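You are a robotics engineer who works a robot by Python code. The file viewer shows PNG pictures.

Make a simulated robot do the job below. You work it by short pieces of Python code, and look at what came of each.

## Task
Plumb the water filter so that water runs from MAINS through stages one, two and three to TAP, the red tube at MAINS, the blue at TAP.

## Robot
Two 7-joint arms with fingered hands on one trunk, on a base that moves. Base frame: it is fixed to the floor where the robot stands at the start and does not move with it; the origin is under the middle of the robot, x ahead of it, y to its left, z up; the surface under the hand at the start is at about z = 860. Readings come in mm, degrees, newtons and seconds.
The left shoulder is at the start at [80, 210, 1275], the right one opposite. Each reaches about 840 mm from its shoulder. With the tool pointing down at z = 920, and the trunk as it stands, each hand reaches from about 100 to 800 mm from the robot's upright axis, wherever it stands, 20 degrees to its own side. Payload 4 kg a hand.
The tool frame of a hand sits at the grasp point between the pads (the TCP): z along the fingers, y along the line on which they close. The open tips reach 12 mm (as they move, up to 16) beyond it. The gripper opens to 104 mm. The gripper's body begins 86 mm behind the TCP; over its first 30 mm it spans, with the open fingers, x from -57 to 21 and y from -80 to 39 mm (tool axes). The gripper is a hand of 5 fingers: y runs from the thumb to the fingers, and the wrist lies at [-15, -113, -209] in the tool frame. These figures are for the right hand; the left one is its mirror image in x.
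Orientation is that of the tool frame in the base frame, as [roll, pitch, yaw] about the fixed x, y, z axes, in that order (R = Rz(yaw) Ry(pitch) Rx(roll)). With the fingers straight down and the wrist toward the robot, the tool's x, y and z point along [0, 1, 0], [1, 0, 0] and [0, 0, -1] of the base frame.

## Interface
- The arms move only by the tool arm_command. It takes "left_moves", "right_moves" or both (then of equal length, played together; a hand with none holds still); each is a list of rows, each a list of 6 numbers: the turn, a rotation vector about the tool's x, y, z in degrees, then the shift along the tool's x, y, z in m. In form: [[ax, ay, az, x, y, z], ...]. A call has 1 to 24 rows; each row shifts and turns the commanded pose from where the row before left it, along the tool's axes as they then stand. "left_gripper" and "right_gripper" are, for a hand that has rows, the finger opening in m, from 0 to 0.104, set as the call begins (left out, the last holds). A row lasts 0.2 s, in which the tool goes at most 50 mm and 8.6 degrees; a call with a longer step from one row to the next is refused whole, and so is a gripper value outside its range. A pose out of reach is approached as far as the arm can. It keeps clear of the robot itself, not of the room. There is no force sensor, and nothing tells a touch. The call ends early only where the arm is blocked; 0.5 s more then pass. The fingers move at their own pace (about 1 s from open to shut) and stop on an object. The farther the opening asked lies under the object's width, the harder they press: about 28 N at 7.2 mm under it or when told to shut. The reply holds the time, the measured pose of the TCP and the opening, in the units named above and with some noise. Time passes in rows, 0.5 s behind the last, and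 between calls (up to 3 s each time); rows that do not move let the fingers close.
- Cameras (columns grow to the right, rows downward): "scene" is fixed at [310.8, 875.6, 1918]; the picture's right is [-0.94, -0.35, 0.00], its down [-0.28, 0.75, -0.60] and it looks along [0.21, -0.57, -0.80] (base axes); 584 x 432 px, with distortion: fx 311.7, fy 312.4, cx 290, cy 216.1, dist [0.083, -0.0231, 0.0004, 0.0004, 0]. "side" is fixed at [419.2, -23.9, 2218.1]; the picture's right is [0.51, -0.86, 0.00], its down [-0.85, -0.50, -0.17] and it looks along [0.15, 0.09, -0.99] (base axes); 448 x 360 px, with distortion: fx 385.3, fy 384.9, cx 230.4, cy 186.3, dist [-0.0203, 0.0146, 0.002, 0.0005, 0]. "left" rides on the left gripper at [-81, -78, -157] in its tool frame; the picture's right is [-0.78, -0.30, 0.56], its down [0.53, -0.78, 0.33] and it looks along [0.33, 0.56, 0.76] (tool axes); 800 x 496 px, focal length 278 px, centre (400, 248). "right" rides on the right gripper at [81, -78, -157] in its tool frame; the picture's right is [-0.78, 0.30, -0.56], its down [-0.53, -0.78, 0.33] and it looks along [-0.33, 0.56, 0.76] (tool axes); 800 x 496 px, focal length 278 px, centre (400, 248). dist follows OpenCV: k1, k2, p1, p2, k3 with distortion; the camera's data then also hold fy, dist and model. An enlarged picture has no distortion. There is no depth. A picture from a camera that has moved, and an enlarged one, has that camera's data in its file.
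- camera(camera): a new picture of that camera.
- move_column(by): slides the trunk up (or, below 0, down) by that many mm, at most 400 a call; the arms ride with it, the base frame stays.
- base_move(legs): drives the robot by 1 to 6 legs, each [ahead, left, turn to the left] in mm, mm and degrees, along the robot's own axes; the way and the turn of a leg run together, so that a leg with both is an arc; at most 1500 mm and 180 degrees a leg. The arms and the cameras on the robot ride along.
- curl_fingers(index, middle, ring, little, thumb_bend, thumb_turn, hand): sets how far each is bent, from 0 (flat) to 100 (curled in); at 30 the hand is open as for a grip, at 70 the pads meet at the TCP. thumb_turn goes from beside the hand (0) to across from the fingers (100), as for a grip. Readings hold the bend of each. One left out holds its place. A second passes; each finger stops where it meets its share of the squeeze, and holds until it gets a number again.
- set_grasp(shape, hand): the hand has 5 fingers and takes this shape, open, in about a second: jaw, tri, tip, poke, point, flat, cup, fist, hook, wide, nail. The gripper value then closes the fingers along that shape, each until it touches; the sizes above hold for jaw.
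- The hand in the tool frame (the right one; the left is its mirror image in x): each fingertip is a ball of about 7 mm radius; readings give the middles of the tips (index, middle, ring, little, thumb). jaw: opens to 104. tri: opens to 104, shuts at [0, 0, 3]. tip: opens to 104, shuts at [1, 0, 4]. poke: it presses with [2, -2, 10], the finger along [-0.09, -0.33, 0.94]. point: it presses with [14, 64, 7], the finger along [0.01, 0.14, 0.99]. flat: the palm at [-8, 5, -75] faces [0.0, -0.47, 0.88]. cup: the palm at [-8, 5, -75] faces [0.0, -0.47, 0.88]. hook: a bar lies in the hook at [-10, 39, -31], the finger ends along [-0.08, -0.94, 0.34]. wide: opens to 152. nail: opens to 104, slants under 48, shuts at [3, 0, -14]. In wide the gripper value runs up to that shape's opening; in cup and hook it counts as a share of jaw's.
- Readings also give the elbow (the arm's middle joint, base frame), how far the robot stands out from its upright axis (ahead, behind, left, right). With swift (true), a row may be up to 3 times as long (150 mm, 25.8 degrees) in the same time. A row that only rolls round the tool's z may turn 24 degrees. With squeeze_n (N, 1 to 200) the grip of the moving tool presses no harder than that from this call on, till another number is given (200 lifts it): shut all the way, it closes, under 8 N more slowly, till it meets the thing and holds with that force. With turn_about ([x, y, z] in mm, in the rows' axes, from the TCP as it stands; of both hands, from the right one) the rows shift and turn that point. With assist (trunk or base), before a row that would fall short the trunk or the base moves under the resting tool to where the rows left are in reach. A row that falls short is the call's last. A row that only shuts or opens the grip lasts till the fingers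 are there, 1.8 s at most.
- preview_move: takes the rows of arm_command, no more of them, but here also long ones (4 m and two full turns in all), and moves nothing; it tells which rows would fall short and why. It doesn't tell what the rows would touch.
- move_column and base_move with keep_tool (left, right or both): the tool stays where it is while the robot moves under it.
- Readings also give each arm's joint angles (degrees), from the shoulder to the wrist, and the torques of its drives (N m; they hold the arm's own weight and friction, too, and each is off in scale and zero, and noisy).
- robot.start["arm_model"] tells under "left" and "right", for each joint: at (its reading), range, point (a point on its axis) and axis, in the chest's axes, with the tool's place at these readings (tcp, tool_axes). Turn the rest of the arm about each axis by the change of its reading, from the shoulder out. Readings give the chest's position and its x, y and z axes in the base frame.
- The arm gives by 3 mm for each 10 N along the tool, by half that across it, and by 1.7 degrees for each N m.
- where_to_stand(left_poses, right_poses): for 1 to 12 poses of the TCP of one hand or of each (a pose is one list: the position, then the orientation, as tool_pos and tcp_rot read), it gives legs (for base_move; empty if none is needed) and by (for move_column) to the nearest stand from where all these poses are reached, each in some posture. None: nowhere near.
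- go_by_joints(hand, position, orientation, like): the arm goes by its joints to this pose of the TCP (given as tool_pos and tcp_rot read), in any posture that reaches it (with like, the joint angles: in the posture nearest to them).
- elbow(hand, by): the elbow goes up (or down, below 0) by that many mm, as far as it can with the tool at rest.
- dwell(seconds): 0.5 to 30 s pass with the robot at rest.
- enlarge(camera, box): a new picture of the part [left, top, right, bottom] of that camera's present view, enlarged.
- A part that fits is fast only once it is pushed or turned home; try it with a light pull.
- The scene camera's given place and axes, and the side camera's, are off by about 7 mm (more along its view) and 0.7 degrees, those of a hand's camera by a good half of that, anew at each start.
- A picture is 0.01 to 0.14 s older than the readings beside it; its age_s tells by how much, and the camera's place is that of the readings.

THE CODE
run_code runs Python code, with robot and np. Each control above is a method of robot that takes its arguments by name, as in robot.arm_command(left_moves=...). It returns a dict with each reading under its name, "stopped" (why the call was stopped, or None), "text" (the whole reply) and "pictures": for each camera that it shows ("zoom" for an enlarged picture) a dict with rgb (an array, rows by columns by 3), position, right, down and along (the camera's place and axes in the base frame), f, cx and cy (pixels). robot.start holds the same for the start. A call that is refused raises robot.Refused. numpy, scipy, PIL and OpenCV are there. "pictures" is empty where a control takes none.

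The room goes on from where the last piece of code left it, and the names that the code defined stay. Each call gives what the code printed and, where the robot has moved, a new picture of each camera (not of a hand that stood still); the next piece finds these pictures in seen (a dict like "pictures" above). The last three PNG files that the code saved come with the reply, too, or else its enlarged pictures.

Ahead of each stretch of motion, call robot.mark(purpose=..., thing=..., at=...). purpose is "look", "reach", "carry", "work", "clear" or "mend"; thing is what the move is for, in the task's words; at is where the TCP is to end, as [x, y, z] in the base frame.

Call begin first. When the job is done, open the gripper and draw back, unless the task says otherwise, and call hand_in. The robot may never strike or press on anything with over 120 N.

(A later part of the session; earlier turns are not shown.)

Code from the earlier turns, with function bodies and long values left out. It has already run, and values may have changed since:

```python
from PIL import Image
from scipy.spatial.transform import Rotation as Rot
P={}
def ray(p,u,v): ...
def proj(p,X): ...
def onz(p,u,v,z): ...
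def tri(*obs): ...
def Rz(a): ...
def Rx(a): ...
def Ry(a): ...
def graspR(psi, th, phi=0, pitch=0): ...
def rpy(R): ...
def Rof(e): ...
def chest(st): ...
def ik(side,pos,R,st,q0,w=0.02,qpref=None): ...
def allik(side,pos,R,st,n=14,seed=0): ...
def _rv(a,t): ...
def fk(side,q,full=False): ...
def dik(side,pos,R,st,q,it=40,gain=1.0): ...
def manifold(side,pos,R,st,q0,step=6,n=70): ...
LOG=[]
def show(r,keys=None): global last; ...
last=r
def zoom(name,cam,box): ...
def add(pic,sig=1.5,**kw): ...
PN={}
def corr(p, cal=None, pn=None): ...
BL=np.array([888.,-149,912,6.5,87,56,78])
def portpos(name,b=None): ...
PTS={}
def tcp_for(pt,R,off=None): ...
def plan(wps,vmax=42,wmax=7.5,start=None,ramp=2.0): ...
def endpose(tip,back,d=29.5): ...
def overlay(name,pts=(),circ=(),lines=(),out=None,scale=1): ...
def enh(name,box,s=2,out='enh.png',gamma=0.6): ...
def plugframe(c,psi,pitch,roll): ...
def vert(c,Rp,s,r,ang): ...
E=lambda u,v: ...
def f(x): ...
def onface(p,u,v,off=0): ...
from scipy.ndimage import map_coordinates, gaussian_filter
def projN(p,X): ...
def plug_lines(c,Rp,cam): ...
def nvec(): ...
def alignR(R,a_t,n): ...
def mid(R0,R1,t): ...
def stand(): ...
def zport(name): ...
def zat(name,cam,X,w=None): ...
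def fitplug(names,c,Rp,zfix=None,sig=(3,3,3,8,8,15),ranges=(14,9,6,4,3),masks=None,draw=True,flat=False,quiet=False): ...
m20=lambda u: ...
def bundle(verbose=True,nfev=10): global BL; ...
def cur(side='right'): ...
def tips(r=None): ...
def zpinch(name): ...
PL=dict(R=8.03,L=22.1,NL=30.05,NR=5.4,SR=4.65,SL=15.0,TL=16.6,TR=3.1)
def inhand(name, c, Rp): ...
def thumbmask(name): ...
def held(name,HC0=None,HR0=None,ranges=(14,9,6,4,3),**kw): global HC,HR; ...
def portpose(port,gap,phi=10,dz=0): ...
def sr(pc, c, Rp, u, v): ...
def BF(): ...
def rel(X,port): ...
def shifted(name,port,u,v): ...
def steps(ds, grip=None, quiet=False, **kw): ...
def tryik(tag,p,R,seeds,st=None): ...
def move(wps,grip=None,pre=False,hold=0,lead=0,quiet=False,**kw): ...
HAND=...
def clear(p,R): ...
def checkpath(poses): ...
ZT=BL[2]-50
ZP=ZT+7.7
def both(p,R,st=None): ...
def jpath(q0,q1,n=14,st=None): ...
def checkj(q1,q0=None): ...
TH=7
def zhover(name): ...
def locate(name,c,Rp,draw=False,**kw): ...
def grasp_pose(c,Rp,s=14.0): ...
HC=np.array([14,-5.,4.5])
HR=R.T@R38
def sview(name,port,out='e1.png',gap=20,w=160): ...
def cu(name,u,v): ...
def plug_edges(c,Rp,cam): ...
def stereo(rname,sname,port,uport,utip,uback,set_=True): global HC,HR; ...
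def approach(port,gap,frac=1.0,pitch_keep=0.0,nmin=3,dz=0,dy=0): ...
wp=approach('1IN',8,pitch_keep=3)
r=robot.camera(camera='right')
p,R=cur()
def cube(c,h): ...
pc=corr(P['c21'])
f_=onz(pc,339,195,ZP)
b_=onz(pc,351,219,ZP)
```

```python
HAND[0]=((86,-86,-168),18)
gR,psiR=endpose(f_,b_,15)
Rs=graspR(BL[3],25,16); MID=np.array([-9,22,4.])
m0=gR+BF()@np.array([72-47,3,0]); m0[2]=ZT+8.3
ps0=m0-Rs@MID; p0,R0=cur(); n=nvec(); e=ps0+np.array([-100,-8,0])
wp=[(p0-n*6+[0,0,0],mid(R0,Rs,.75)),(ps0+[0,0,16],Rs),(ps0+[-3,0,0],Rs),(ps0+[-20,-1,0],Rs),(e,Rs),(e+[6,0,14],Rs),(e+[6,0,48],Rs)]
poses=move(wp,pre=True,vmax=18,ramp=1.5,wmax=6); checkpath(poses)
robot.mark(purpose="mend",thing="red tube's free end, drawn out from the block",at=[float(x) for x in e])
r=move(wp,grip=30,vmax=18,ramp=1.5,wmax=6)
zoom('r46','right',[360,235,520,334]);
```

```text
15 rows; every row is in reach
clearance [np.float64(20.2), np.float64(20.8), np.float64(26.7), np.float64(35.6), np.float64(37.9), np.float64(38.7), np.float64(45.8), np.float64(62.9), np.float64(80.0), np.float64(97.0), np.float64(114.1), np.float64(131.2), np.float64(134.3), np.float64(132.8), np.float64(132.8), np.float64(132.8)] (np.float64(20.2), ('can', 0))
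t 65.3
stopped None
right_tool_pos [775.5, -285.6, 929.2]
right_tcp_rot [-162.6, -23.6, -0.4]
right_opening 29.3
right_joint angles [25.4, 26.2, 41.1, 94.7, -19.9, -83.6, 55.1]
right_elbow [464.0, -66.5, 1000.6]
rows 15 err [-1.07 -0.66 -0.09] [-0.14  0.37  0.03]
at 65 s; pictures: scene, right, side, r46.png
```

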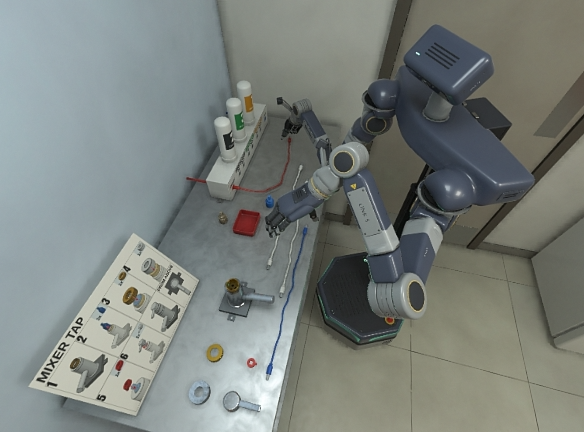

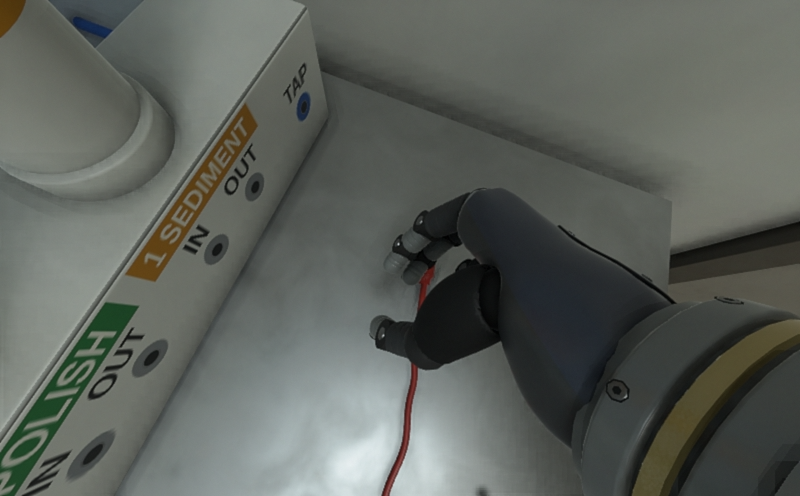

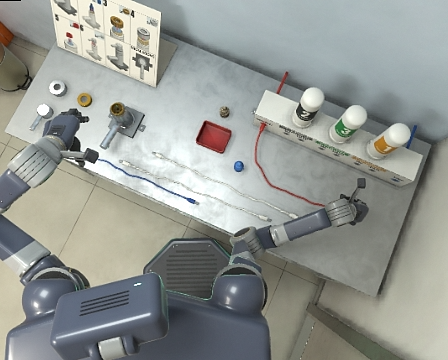

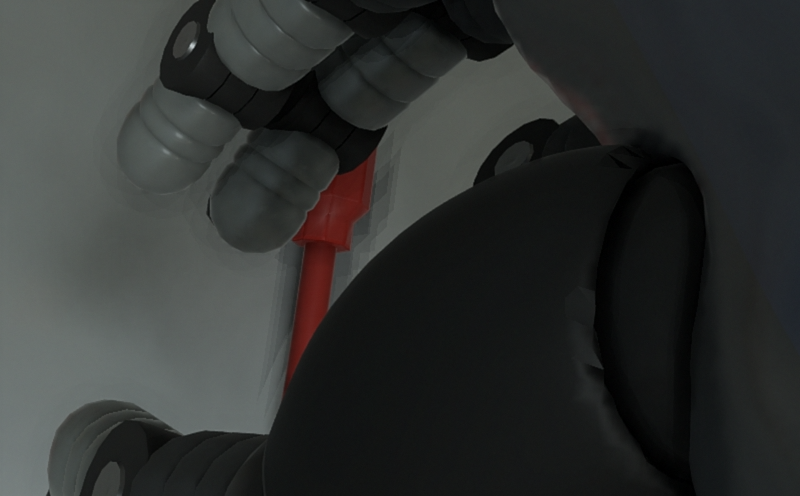

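```python
pc=corr(P['r46']); b_=onz(pc,321,243,ZP); e1=onz(pc,366,215,ZP); e2=onz(pc,377,152,ZP); t1=onz(pc,308,330,ZP-3)
psi=endpose(e2,e1)[1]; print(b_,psi,endpose(b_,t1)[1])
cR,RR=plugframe(b_+30*Rz(psi)[:,0],psi,0,0)
pt,R=grasp_pose(cR,RR,15.5); print(pt,clear(pt,R),rel(pt,'1IN'))
checkpath(move([(pt+[0,0,42],R),(pt,R)],pre=True))
```

```text
[ 757.43 -317.28  867.48] -75.14556314274913 -71.5585769499272
[ 761.2  -330.9   870.08] (np.float64(8.6), ('can', 2)) [-155.76  -55.58  -39.96]
15 rows; every row is in reach
clearance [np.float64(133.7), np.float64(134.2), np.float64(126.4), np.float64(116.0), np.float64(105.9), np.float64(96.5), np.float64(88.1), np.float64(81.1), np.float64(75.9), np.float64(72.9), np.float64(64.7), np.float64(45.0), np.float64(25.8), np.float64(8.6), np.float64(8.6), np.float64(8.6)] (np.float64(8.6), ('can', 2))
at 65 s; pictures: scene, side
```

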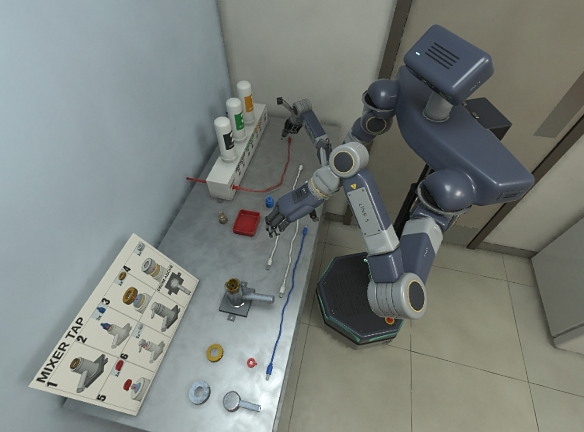

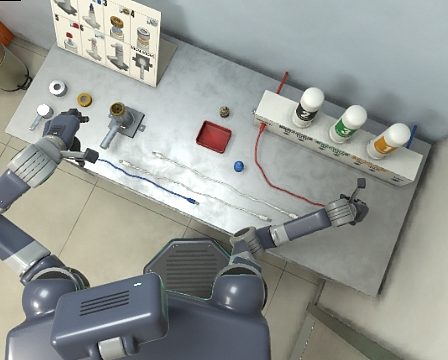

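```python
R=graspR(-70,TH,-3); print(clear(pt,R))
robot.mark(purpose="mend",thing="red tube's free end",at=[float(x) for x in pt])
r=move([(pt+[0,0,36],R)],grip=30)
zhover('r47'); c47,R47=locate('r47',cR,RR,draw=True,ranges=(22,14,9,6,4,3))
```

```text
(np.float64(17.5), ('can', 2))
t 68.2
stopped None
right_tool_pos [762.7, -330.1, 907.2]
right_tcp_rot [177.1, -7.0, -69.6]
right_opening 29.3
right_joint angles [38.1, 59.4, 39.3, 33.3, -67.3, -108.9, 130.8]
right_elbow [599.3, -108.3, 1109.0]
rows 13 err [1.5  0.8  1.12] [ 0.03 -0.12  0.05]
['r47'] front [ 766.59 -344.49  867.49] yaw/pitch/roll [-72.99  -0.02   0.33] inl 96 / 132 sd [0.08 0.1  0.1  0.41 0.2  1.33]
at 68 s; pictures: scene, right, side, r47.png, o_r47.png
```

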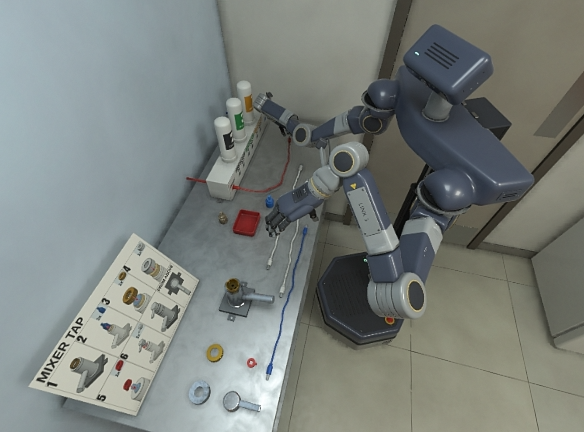

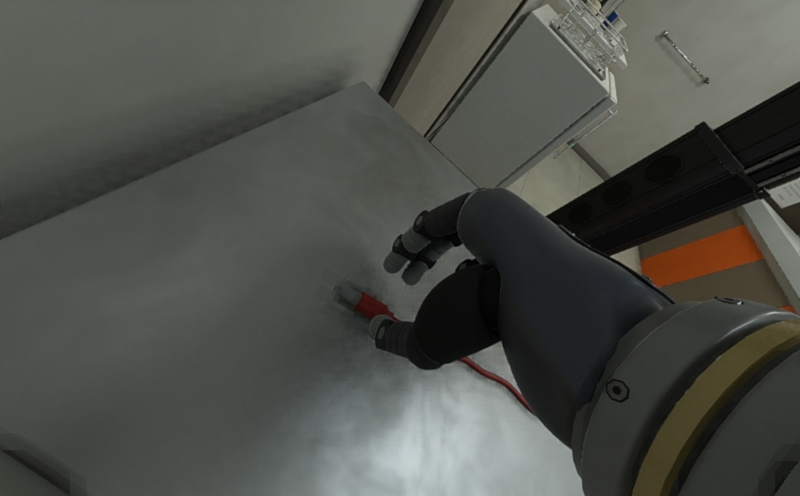

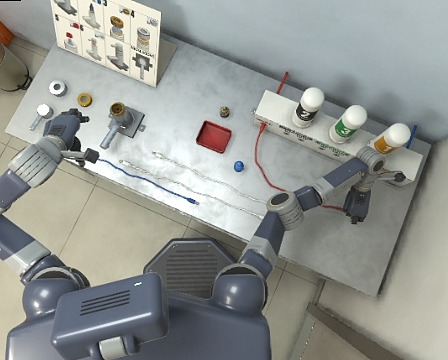

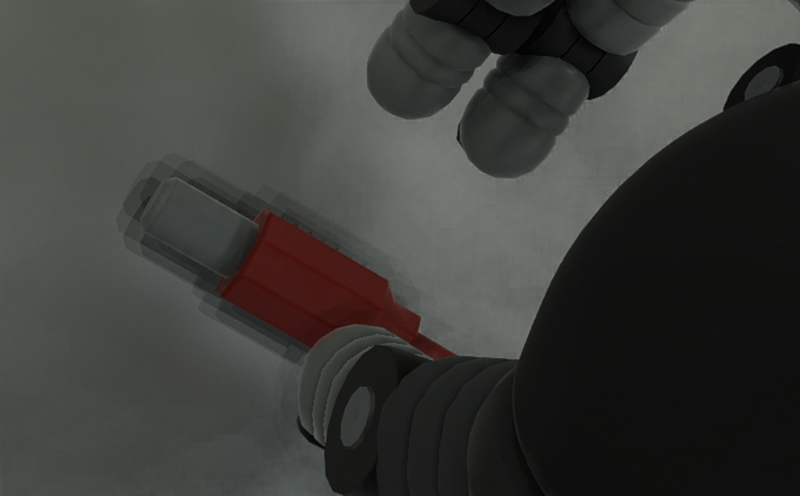

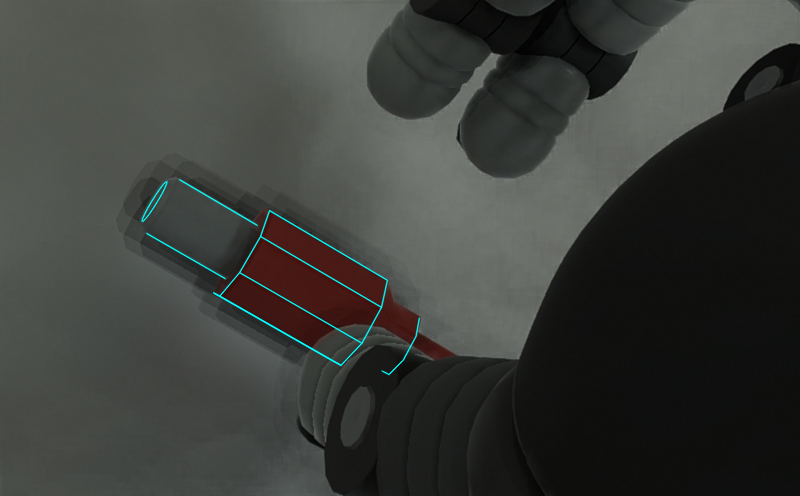

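```python
print([(l['t'],l['right_tool_pos'][2],l['right_joint torques'][1],l['right_joint torques'][3]) for l in LOG if 20<l['t']<26 or 49<l['t']<57])
def grasp_pose(c,Rp,s=15.5,dpsi=0):
    psi=np.degrees(np.arctan2(Rp[1,0],Rp[0,0])); R=graspR(psi+dpsi,TH,-3); pt=tcp_for(c-s*Rp[:,0],R); pt[2]=ZT+12.0; return pt,R
pt,R=grasp_pose(c47,R47,15.5,3); print(clear(pt,R))
tq0=np.array(last['right_joint torques'])
r=move([(pt+[0,0,12],R),(pt,R)],vmax=16,ramp=2); print(tq0,last['right_joint torques'])
zpinch('r48'); c48,R48=fitplug('r48',c47,R47,flat=True,draw=False)
def tipsin(c,Rp): return [(Rz(np.degrees(np.arctan2(Rp[1,0],Rp[0,0]))).T@(tips()[i]-c)).round(1) for i in (0,1,4)]
print('tips in plug frame',tipsin(c48,R48))
```

```text
[(20.7, 927.9, 8.14, 3.81), (22.1, 871.9, 7.33, 2.73), (23.4, 871.7, 6.78, 2.58), (25.8, 904.9, 11.36, 3.56), (49.5, 914.2, 11.79, 3.75), (50.9, 872.8, 9.33, 2.74), (51.6, 873.7, 8.09, 2.17), (52.7, 873.5, 8.74, 1.98), (56.5, 908.4, 10.68, 4.44)]
(np.float64(17.2), ('can', 2))
t 69.5
stopped None
right_tool_pos [761.9, -328.9, 873.6]
right_tcp_rot [177.2, -7.1, -69.6]
right_opening 29.6
right_joint angles [39.7, 58.6, 39.6, 27.3, -66.1, -104.7, 135.6]
right_elbow [597.0, -115.3, 1106.2]
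rows 5 err [-0.18  0.37  1.82] [-0.03 -0.25  0.05]
[-0.09 12.11 -0.92  3.84 -0.49 -0.44  0.04] [0.01, 10.47, -0.08, 2.99, -0.12, -0.38, 0.01]
['r48'] front [ 766.48 -343.13  866.95] yaw/pitch/roll [-73.01  -0.    -0.31] inl 117 / 133 sd [0.15 0.29 0.51 0.28 0.19 0.97]
tips in plug frame [array([ -4. , -21.7,   4.5]), array([-22.7, -22.4,   2.5]), array([-15.7,  22.5,   2.2])]
at 70 s; pictures: scene, right, side, r48.png
```

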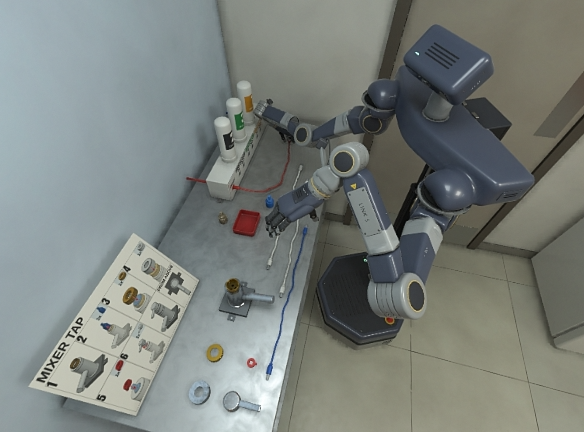

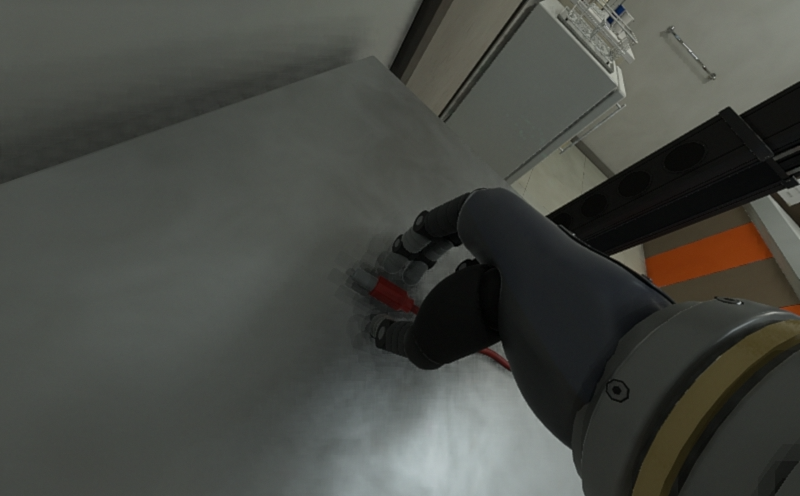

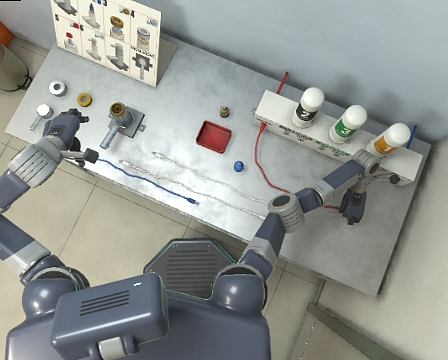

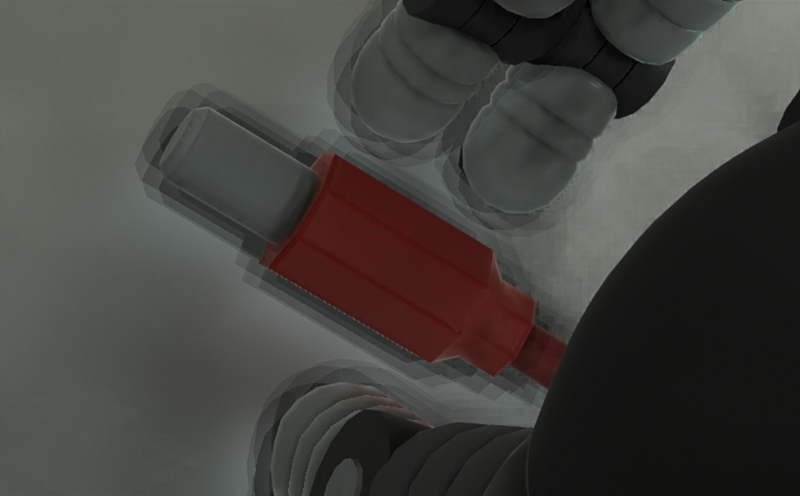

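```python
steps([(0,0,-2.5),(0,0,0),(0,0,0),(0,0,0),(0,0,0)],grip=0,squeeze_n=10); print(last['right_tool_pos'])
HC=np.array([14.5,-5.,4.]); p,R=cur(); HR=R.T@Rz(-70)
zpinch('r49'); held('r49',ranges=(20,14,9,6,4,3));
```

```text
t 71.0
stopped None
right_opening 7.8
right_fingertips [[9.3, 8.0, 4.7], [-8.2, 9.9, 3.7], [-24.5, -7.0, -57.9], [-36.3, -8.9, -63.4], [0.0, -16.3, 3.3]]
right_joint torques [1.19, 8.94, 0.29, 1.91, -0.05, -0.45, 0.0]
moved [ 1.7  0.3 -0.8] asked [ 0.   0.  -2.5]
[763.6, -328.4, 872.8]
['r49'] front [ 775.47 -340.39  870.81] yaw/pitch/roll [-74.3  -15.6   -4.48] inl 56 / 104 sd [0.58 0.63 1.22 1.01 2.09 1.49]
in hand [15.01 -7.13  3.55] [0.92 0.06 0.39] tip [29.45 -6.17  9.62] fingers [array([ -3.9, -15.3,  -3.5]), array([-20.3, -18.1,  -9.5]), array([-14.5,   8.4,  -5.4])]
at 71 s; pictures: scene, right, side, r49.png, o_r49.png
```

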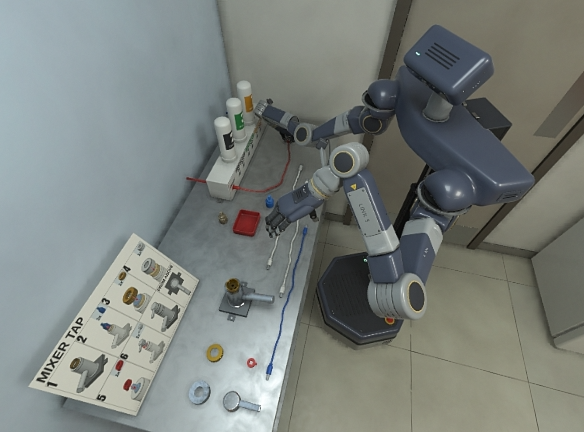

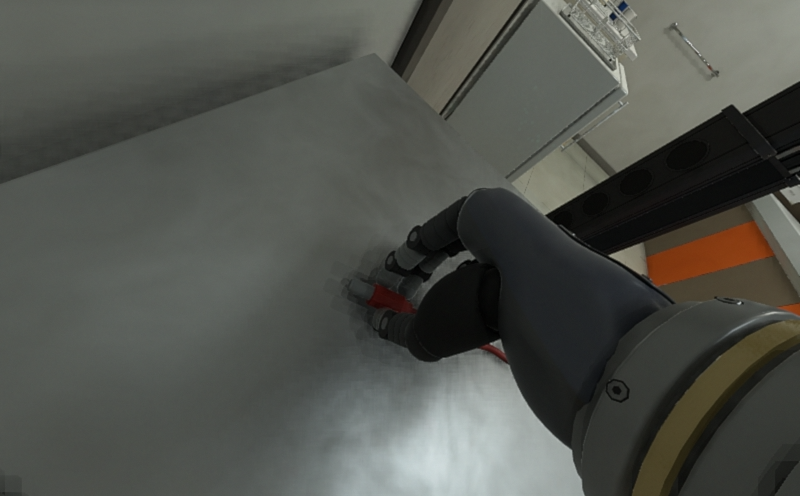

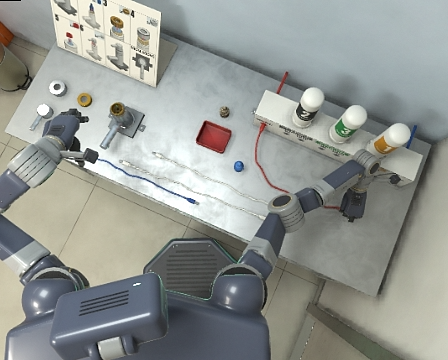

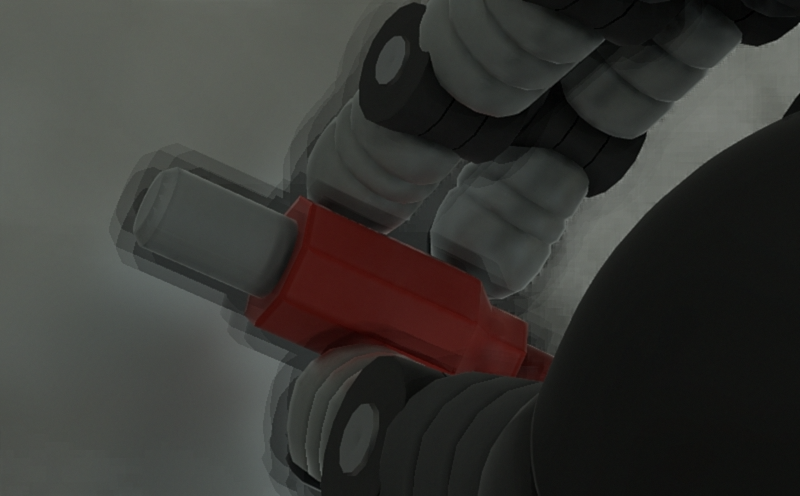

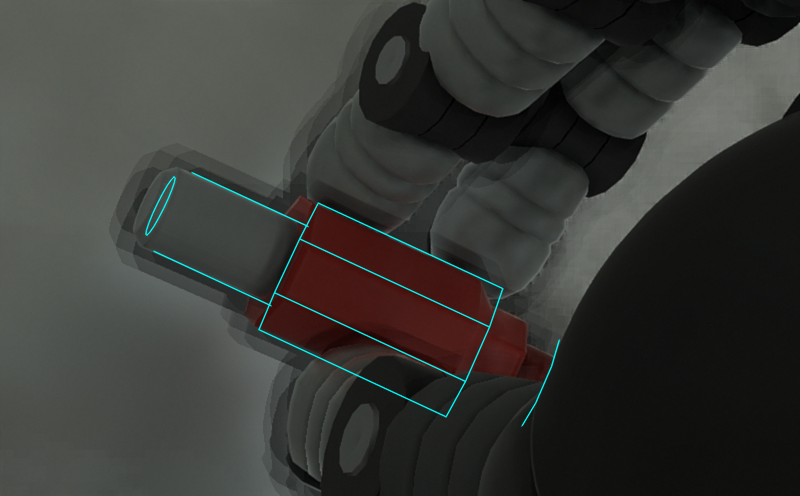

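```python
def score(name,c,Rp,mask):
    p=corr(P[name]); im=gaussian_filter(np.sqrt(P[name]['rgb'].astype(np.float32)+8)*16,(1.2,1.2,0))
    ed=plug_edges(c,Rp,p['position']); M=np.array([e[0] for e in ed]); Tn=np.array([e[1] for e in ed]); W=np.array([e[2] for e in ed])
    u=projN(p,c+M@Rp.T); t=projN(p,c+(M+.2*Tn)@Rp.T)-u; t/=np.linalg.norm(t,axis=1)[:,None]; n=np.c_[-t[:,1],t[:,0]]
    sm=lambda q:np.stack([map_coordinates(im[...,ch],[q[:,1],q[:,0]],order=1,mode='nearest') for ch in range(3)],-1)
    g=np.minimum(np.linalg.norm(sm(u+1.5*n)-sm(u-1.5*n),axis=1),14)*W*~mask(u); return g.sum()
def held(name,ontable=False,draw=True,n=10,spread=(1.2,1.5,1.,3,3,5),seed=0,**kw):
    global HC,HR
    p,R=cur(); c0,R0=p+R@HC,R@HR; mask=thumbmask(name); rs=np.random.RandomState(seed); best=None
    if ontable:
        kw.update(flat=True); R0=alignR(R0,np.array([1.,0,0]),R0[:,0]*[1,1,0]/np.linalg.norm(R0[:2,0]))
    kw.pop('ranges',None)
    for i in range(n):
        d=rs.randn(6)*np.array(spread)*(i>0)
        if ontable: d[4]=0
        c,Rp=fitplug(name,c0+R0@d[:3],R0@Rot.from_rotvec(np.radians(d[[5,4,3]])).as_matrix(),masks=mask,ranges=(12,8,5,4,3),sig=(3,3,2,6,4,10),draw=False,quiet=True,**kw)
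        s=score(name,c,Rp,mask)
        if best is None or s>best[0]: best=(s,c,Rp)
    c,Rp=fitplug(name,best[1],best[2],masks=mask,ranges=(4,3),sig=(3,3,3,6,6,10),draw=draw,**kw)
    HC,HR=R.T@(c-p),R.T@Rp; print('score',round(best[0]),'in hand',HC,HR[:,0].round(3),'tip',HC+PL['TL']*HR[:,0],'fingers',tipsin(c,Rp))
    return c,Rp
HC=np.array([14.5,-5.5,5.]); p,R=cur(); HR=R.T@Rz(-69)@Rx(-5)
held('r49',ontable=True);
def restpose(port,gap=42,dy=0,zoff=0):
    # plug flat on the table below the port, hand at its pick-up lean
    p0,R0=cur(); a=R0@HR[:,0]; R1=Rz(BL[3]-np.degrees(np.arctan2(a[1],a[0])))@R0
    p1=portpos(port)-nvec()*gap+BF()[:,1]*dy-R1@(HC+PL['TL']*HR[:,0]); p1[2]=p0[2]+zoff; return p1,R1
p0,R0=cur(); p1,R1=restpose('1IN',44); print(p1,clear(p1,R1))
up=np.array([0,0,5.])
wp=[(p0+up+[0,1,0],mid(R0,R1,.02)),(np.array([775,-297,p0[2]+5]),mid(R0,R1,.55)),(p1-nvec()*22+up,mid(R0,R1,.93)),(p1+[0,0,1.5],R1)]
checkpath(move(wp,pre=True,wmax=6.5,vmax=25))
```

```text
['r49'] front [ 774.69 -341.83  868.29] yaw/pitch/roll [-66.07  -0.    -4.44] inl 90 / 133 sd [0.18 0.23 0.56 0.36 0.19 1.18]
score 1181 in hand [15.77 -6.01  6.23] [ 0.99 -0.07  0.12] tip [31.32 -7.08  8.1 ] fingers [array([ -7.5, -13.5,   1.3]), array([-25.1, -14.2,   0.3]), array([-15.3,  11.4,   0.6])]
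[ 833.88 -270.94  872.8 ] (np.float64(12.8), ('can', 0))
14 rows; every row is in reach
clearance [np.float64(17.7), np.float64(20.7), np.float64(30.9), np.float64(40.4), np.float64(40.3), np.float64(35.7), np.float64(35.3), np.float64(39.2), np.float64(46.5), np.float64(55.1), np.float64(48.2), np.float64(38.0), np.float64(28.9), np.float64(17.0), np.float64(12.8)] (np.float64(12.8), ('can', 0))
at 71 s; pictures: scene, side, o_r49.png
```

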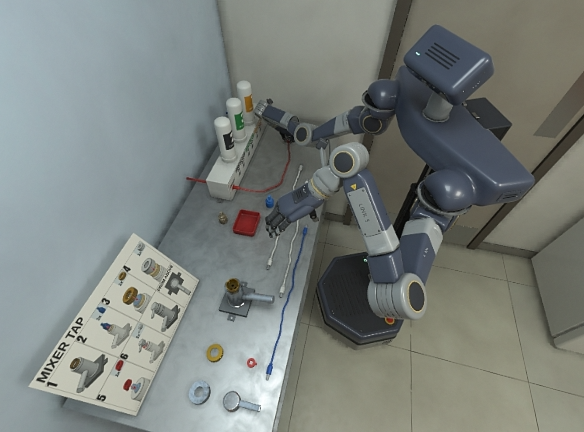

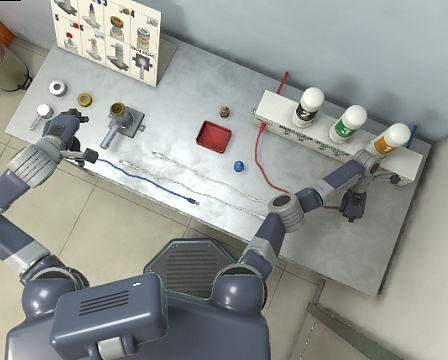

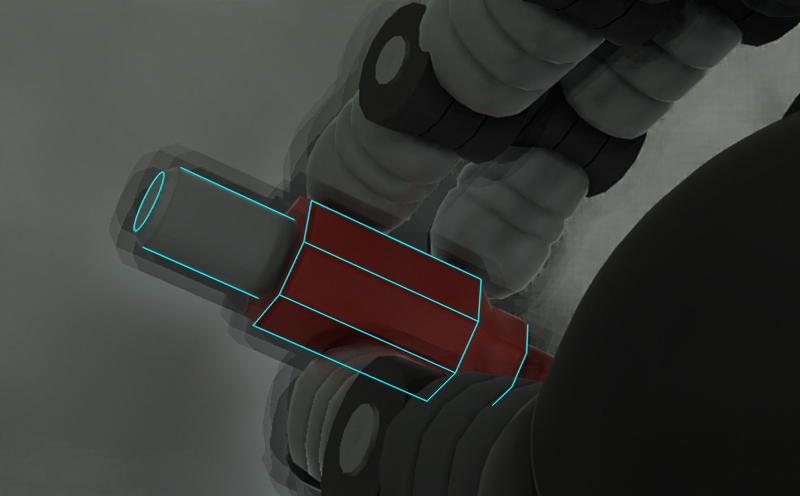

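```python
up=np.array([0,0,6.5])
wp=[(p0+up+[0,1,0],mid(R0,R1,.02)),(np.array([775,-297,p0[2]+6.5]),mid(R0,R1,.55)),(p1-nvec()*22+up,mid(R0,R1,.93)),(p1+[0,0,2.5],R1)]
robot.mark(purpose="carry",thing="red tube to stage one IN",at=[float(x) for x in portpose('1IN',-16,11)[0]])
r=move(wp,wmax=6.5,vmax=25); print(r['right_fingertips'],r['right_opening'],r['right_joint torques'])
zpinch('r50'); held('r50',ontable=True); zoom('r51','right',[200,130,360,330]); zat('c23','scene',portpos('1IN')-nvec()*40+[0,0,-20]);
```

```text
t 74.3
stopped None
right_tool_pos [832.0, -270.5, 873.9]
right_tcp_rot [177.2, -6.4, 3.4]
right_opening 6.7
right_joint angles [22.4, 36.0, 30.3, 64.7, -52.7, -77.2, 73.3]
right_elbow [509.7, -54.6, 1022.9]
rows 14 err [-1.88  0.44 -1.4 ] [-0.43  0.58  0.15]
[[9.0, 8.5, 3.8], [-8.3, 9.0, 3.8], [-24.6, -5.3, -64.9], [-36.8, -5.6, -70.0], [-0.6, -15.7, 3.3]] 6.7 [-0.01, 8.52, -0.66, 3.77, -0.14, 0.32, 0.13]
['r50'] front [ 848.11 -264.92  867.17] yaw/pitch/roll [ 9.47 -0.06 -3.07] inl 92 / 133 sd [0.17 0.22 0.5  0.37 0.19 1.15]
score 1179 in hand [15.56 -5.03  8.28] [ 0.99 -0.11  0.11] tip [31.07 -6.77  9.96] fingers [array([ -8.5, -12.5,   4.4]), array([-25.6, -11.1,   2.5]), array([-15.3,  12.6,   2.6])]
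at 74 s; pictures: scene, right, side, o_r50.png, r51.png, c23.png
```

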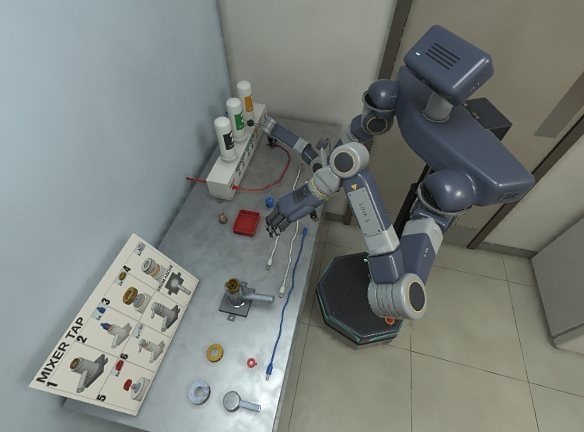

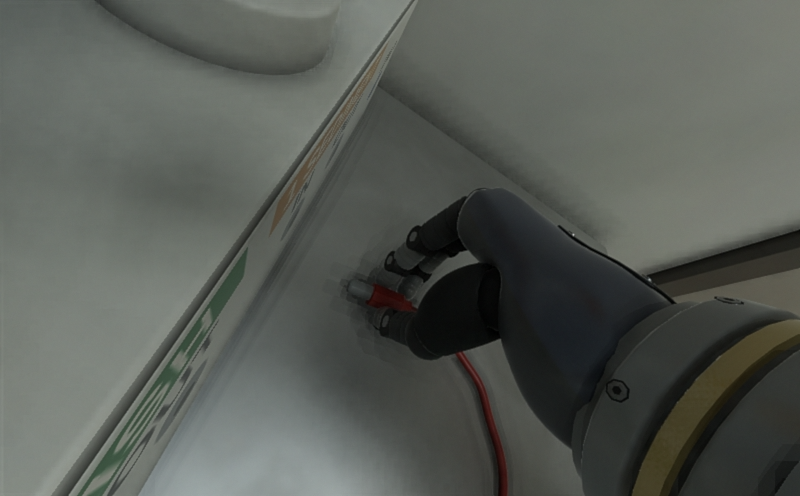

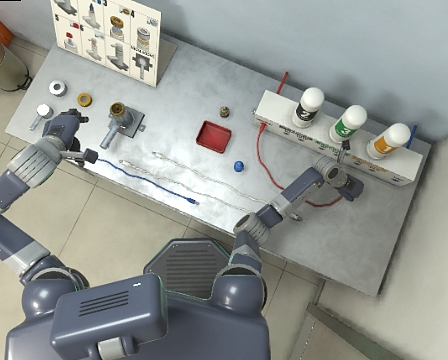

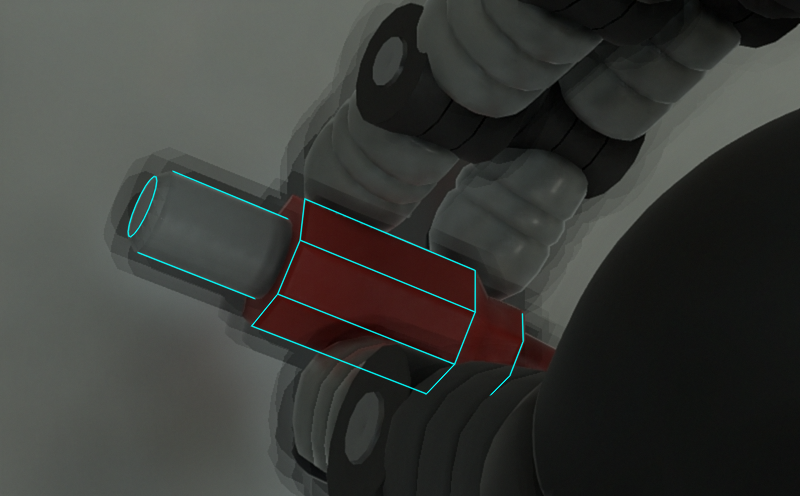

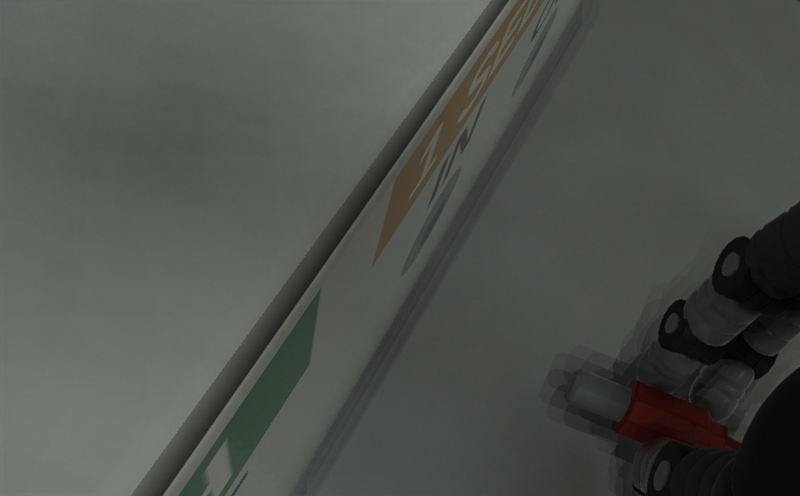

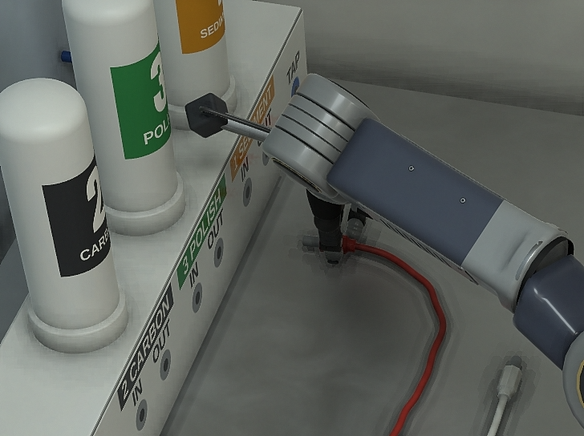

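```python
def sview(name,port,out='e1.png',gap=20,w=160,up=None):
    zat(name,'scene',portpos(port)-nvec()*gap); u,v=proj(corr(P[name]),portpos(port)); u=int(u);v=int(v)
    s=800//w; up=w*3//10 if up is None else up; box=[u-30,v-up,u-30+w,v-up+w*7//10]
    enh(name,box,s,out,0.8); P[name]['crop']=(box[0],box[1],s); return P[name]['crop']
sview('c24','1IN',gap=45,up=25)
zpinch('r52'); a=P['r50']['rgb'].astype(int); b=P['r52']['rgb'].astype(int); print(np.abs(a-b).mean())
Image.fromarray(np.dstack([np.clip(P['r49']['rgb'][...,0]*2.,0,255),np.clip(P['r52']['rgb'][...,0]*2.,0,255),np.clip(P['r52']['rgb'][...,0]*2.,0,255)]).astype(np.uint8)).save('e2.png')
```

```text
5.400178931451613
at 74 s; pictures: e1.png, r52.png, e2.png
```

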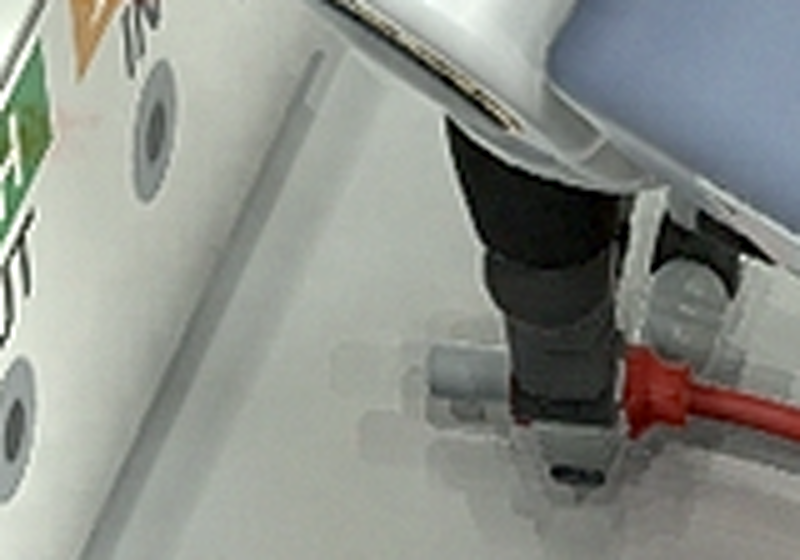

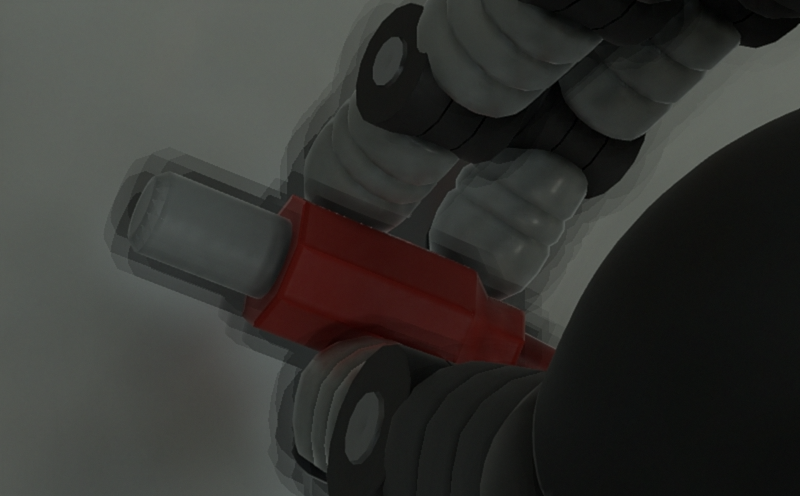

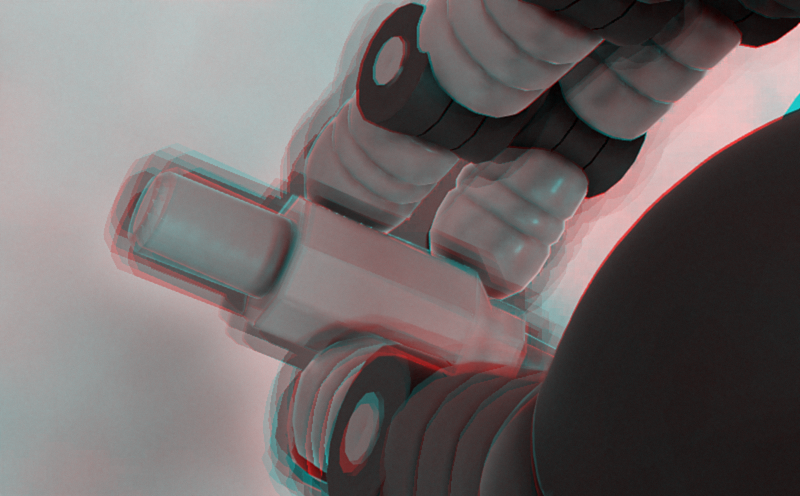

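```python
add('r51',2.5,_1IN=(433,220),L1tl=(373,266),L3tr=(321,289)) if False else None
overlay('r51',pts=[portpos('1IN'),portpos('1OUT'),PTS['L1tl'],PTS['L1bl'],PTS['L3tr'],PTS['L3br']],out='e2.png')
def stereo(rname,sname,port,uport,utip,uback,set_=True,ontable=False):
    global HC,HR
    c,Rp=held(rname,ontable=ontable,draw=False,n=5)
    pr=corr(P[rname]); ps=shifted(sname,port,*cu(sname,*uport))
    tip=c+PL['TL']*Rp[:,0]; back=c-PL['NL']*Rp[:,0]
    print('mono',rel(tip,port),rel(back,port))
    a=tri((pr,*proj(pr,tip)),(ps,*cu(sname,*utip))); b=tri((pr,*proj(pr,back)),(ps,*cu(sname,*uback)))
    print('stereo',rel(a[0],port),a[1],rel(b[0],port),b[1],'len',np.linalg.norm(a[0]-b[0]).round(1))
    return tip,back,a[0],b[0]
stereo('r52','c24','1IN',(156,130),(432,370),(688,395),ontable=True);
```

```text
['r52'] front [ 848.09 -265.02  867.  ] yaw/pitch/roll [ 9.62 -0.06 -3.42] inl 90 / 133 sd [0.18 0.23 0.54 0.38 0.19 1.18]
score 1168 in hand [15.51 -4.93  8.45] [ 0.99 -0.11  0.11] tip [31.02 -6.72 10.12] fingers [array([ -8.4, -12.3,   4.5]), array([-25.6, -11. ,   2.6]), array([-15.2,  12.7,   2.8])]
c24 port residual [ 0.07 -0.2 ]
mono [-45.98   0.26 -43.06] [-91.67  -1.97 -43.02]
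stereo [-45.96   0.41 -42.5 ] [0.1, 0.1] [-91.06  -1.42 -41.04] [0.4, 0.4] len 45.2
at 74 s; pictures: e2.png
```

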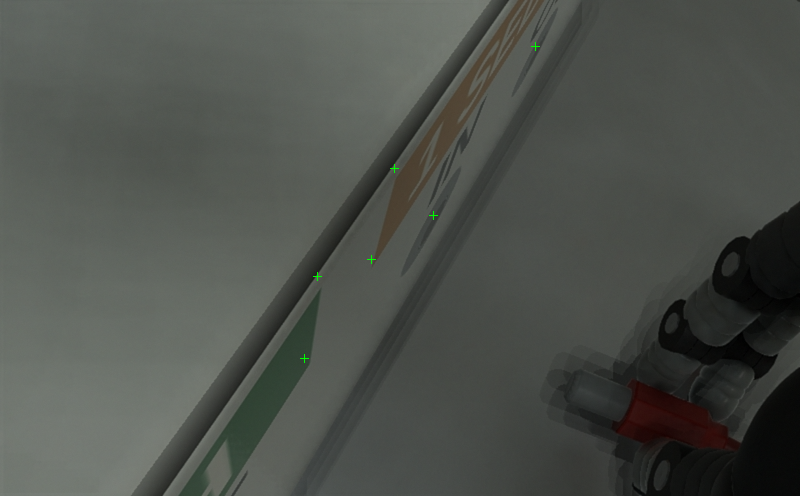

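```python
add('r51',2.5,_1IN=(432,221),_1OUT=(535,52),L1bl=(373,266),L1tl=(397,177),L3tr=(321,289),L3br=(310,365)); add('c24',0.7,_1IN=cu('c24',156,130),_3OUT=cu('c24',14,430))
bundle(); print(PN[('right',last['t'])])
tip,back,a,b=stereo('r52','c24','1IN',(156,130),(432,370),(688,395),ontable=True)
def liftin(port,tip,back,roll,dz=0.8,dy=0.0,depth=5,pre=False,pitch=0.0):
    p0,R0=cur(); d=BF().T@(tip-back); yaw=np.degrees(np.arctan2(d[1],d[0]))
    th=R0.T@(tip-p0); t0=rel(tip,port)
    Rof_=lambda f:BF()@Ry(-pitch*f)@Rx(roll*f)@Rz(-yaw*f)@BF().T@R0
    g=t0[0]; seq=[(g+2,.25,.3),(g+7,.65,.7),(g+17,.93,.97),(max(g+29,-15),1,1),(-6,1,1),(-1.5,1,1),(2,1,1),(depth,1,1)]
    poses=[(p0,R0)]
    for x,f,fr in seq:
        R=Rof_(fr); X=portpos(port)+BF()@np.array([x,t0[1]*(1-f)+dy*f,t0[2]*(1-f)+dz*f]); poses.append((X-R@th,R))
    rows=[[float(x) for x in np.r_[np.degrees(Rot.from_matrix(A.T@B).as_rotvec()),A.T@(b-a)/1000]] for (a,A),(b,B) in zip(poses[:-1],poses[1:])]
    print('yaw',round(yaw,1),'tip',t0); checkpath(poses+[(poses[-1][0]+nvec()*14,poses[-1][1])])
    if pre: print(robot.preview_move(right_moves=rows+[[0,0,0]+[float(x) for x in poses[-1][1].T@nvec()*0.025]])['text'].split('\n')[0]); return poses
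    r=robot.arm_command(right_moves=rows); show(r,['t','stopped','right_opening','right_fingertips','right_joint torques','right_joint angles'])
    print('err',(BF().T@(cur()[0]-poses[-1][0])).round(1)); return poses
tp=(tip+a)/2; tp[2]=BL[2]-42.4; bk=(back+b)/2
liftin('1IN',tp,bk,14,pre=True);
```

```text
block [ 896.46 -151.03  909.91    6.81   87.14   55.81   78.96] sd [0.41 0.41 0.78 0.08 0.27 0.21 0.24]
right [ 1.61  2.7   1.75 -0.18  0.01 -0.38] sd [0.47 0.47 0.74 0.09 0.08 0.08]
rms 0.5014082951119075 []
[ 0.5  -0.34  0.55 -0.    0.01 -0.04]
['r52'] front [ 848.63 -265.31  867.71] yaw/pitch/roll [ 9.43 -0.06 -3.37] inl 96 / 133 sd [0.17 0.2  0.47 0.37 0.19 1.15]
score 1204 in hand [15.57 -4.98  8.28] [ 0.99 -0.11  0.11] tip [31.08 -6.73  9.96] fingers [array([ -8.5, -12.4,   4.4]), array([-25.6, -11.1,   2.5]), array([-15.3,  12.6,   2.6])]
c24 port residual [ 0.06 -0.17]
mono [-45.36  -0.22 -42.21] [-91.06  -2.32 -42.16]
stereo [-45.64  -0.82 -43.47] [0.0, 0.0] [-90.94  -2.23 -41.53] [0.2, 0.2] len 45.4
yaw 2.2 tip [-45.5   -0.52 -42.4 ]
clearance [np.float64(11.9), np.float64(15.8), np.float64(24.0), np.float64(29.0), np.float64(23.3), np.float64(21.3), np.float64(20.7), np.float64(17.8), np.float64(14.8), np.float64(0.8)] (np.float64(0.8), ('block', 8))
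every row is in reach
at 74 s; pictures: scene, side
```

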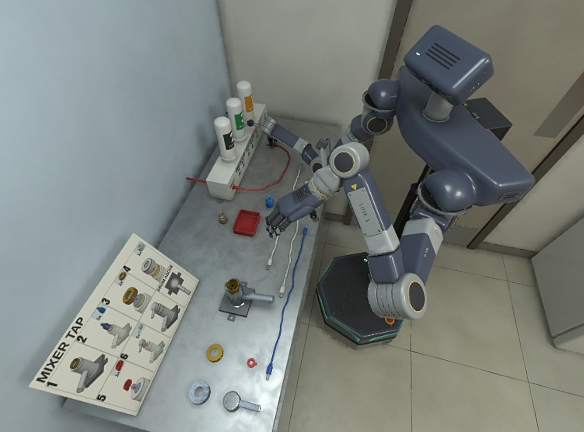

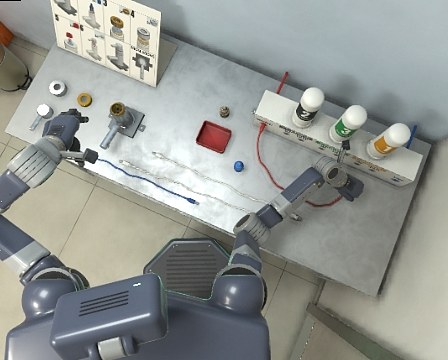

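```python
liftin('1IN',tp,bk,13.5)
sview('c25','1IN'); zoom('r53','right',[305,235,465,334]);
```

```text
yaw 2.2 tip [-45.5   -0.52 -42.4 ]
clearance [np.float64(11.9), np.float64(15.5), np.float64(23.1), np.float64(27.5), np.float64(23.7), np.float64(21.7), np.float64(21.1), np.float64(17.8), np.float64(14.8), np.float64(0.8)] (np.float64(0.8), ('block', 8))
t 76.4
stopped None
right_opening 6.7
right_fingertips [[9.0, 8.5, 3.8], [-8.9, 8.4, 3.5], [-24.1, -3.5, -65.0], [-36.8, -5.6, -70.0], [-1.9, -15.9, 2.6]]
right_joint torques [-0.15, 13.26, -1.35, 4.41, -0.26, 0.62, 0.2]
right_joint angles [29.8, 53.0, 32.9, 50.5, -47.9, -83.3, 68.3]
err [-0.3 -1.1 -3.9]
at 76 s; pictures: scene, right, side, c25.png, e1.png, r53.png
```

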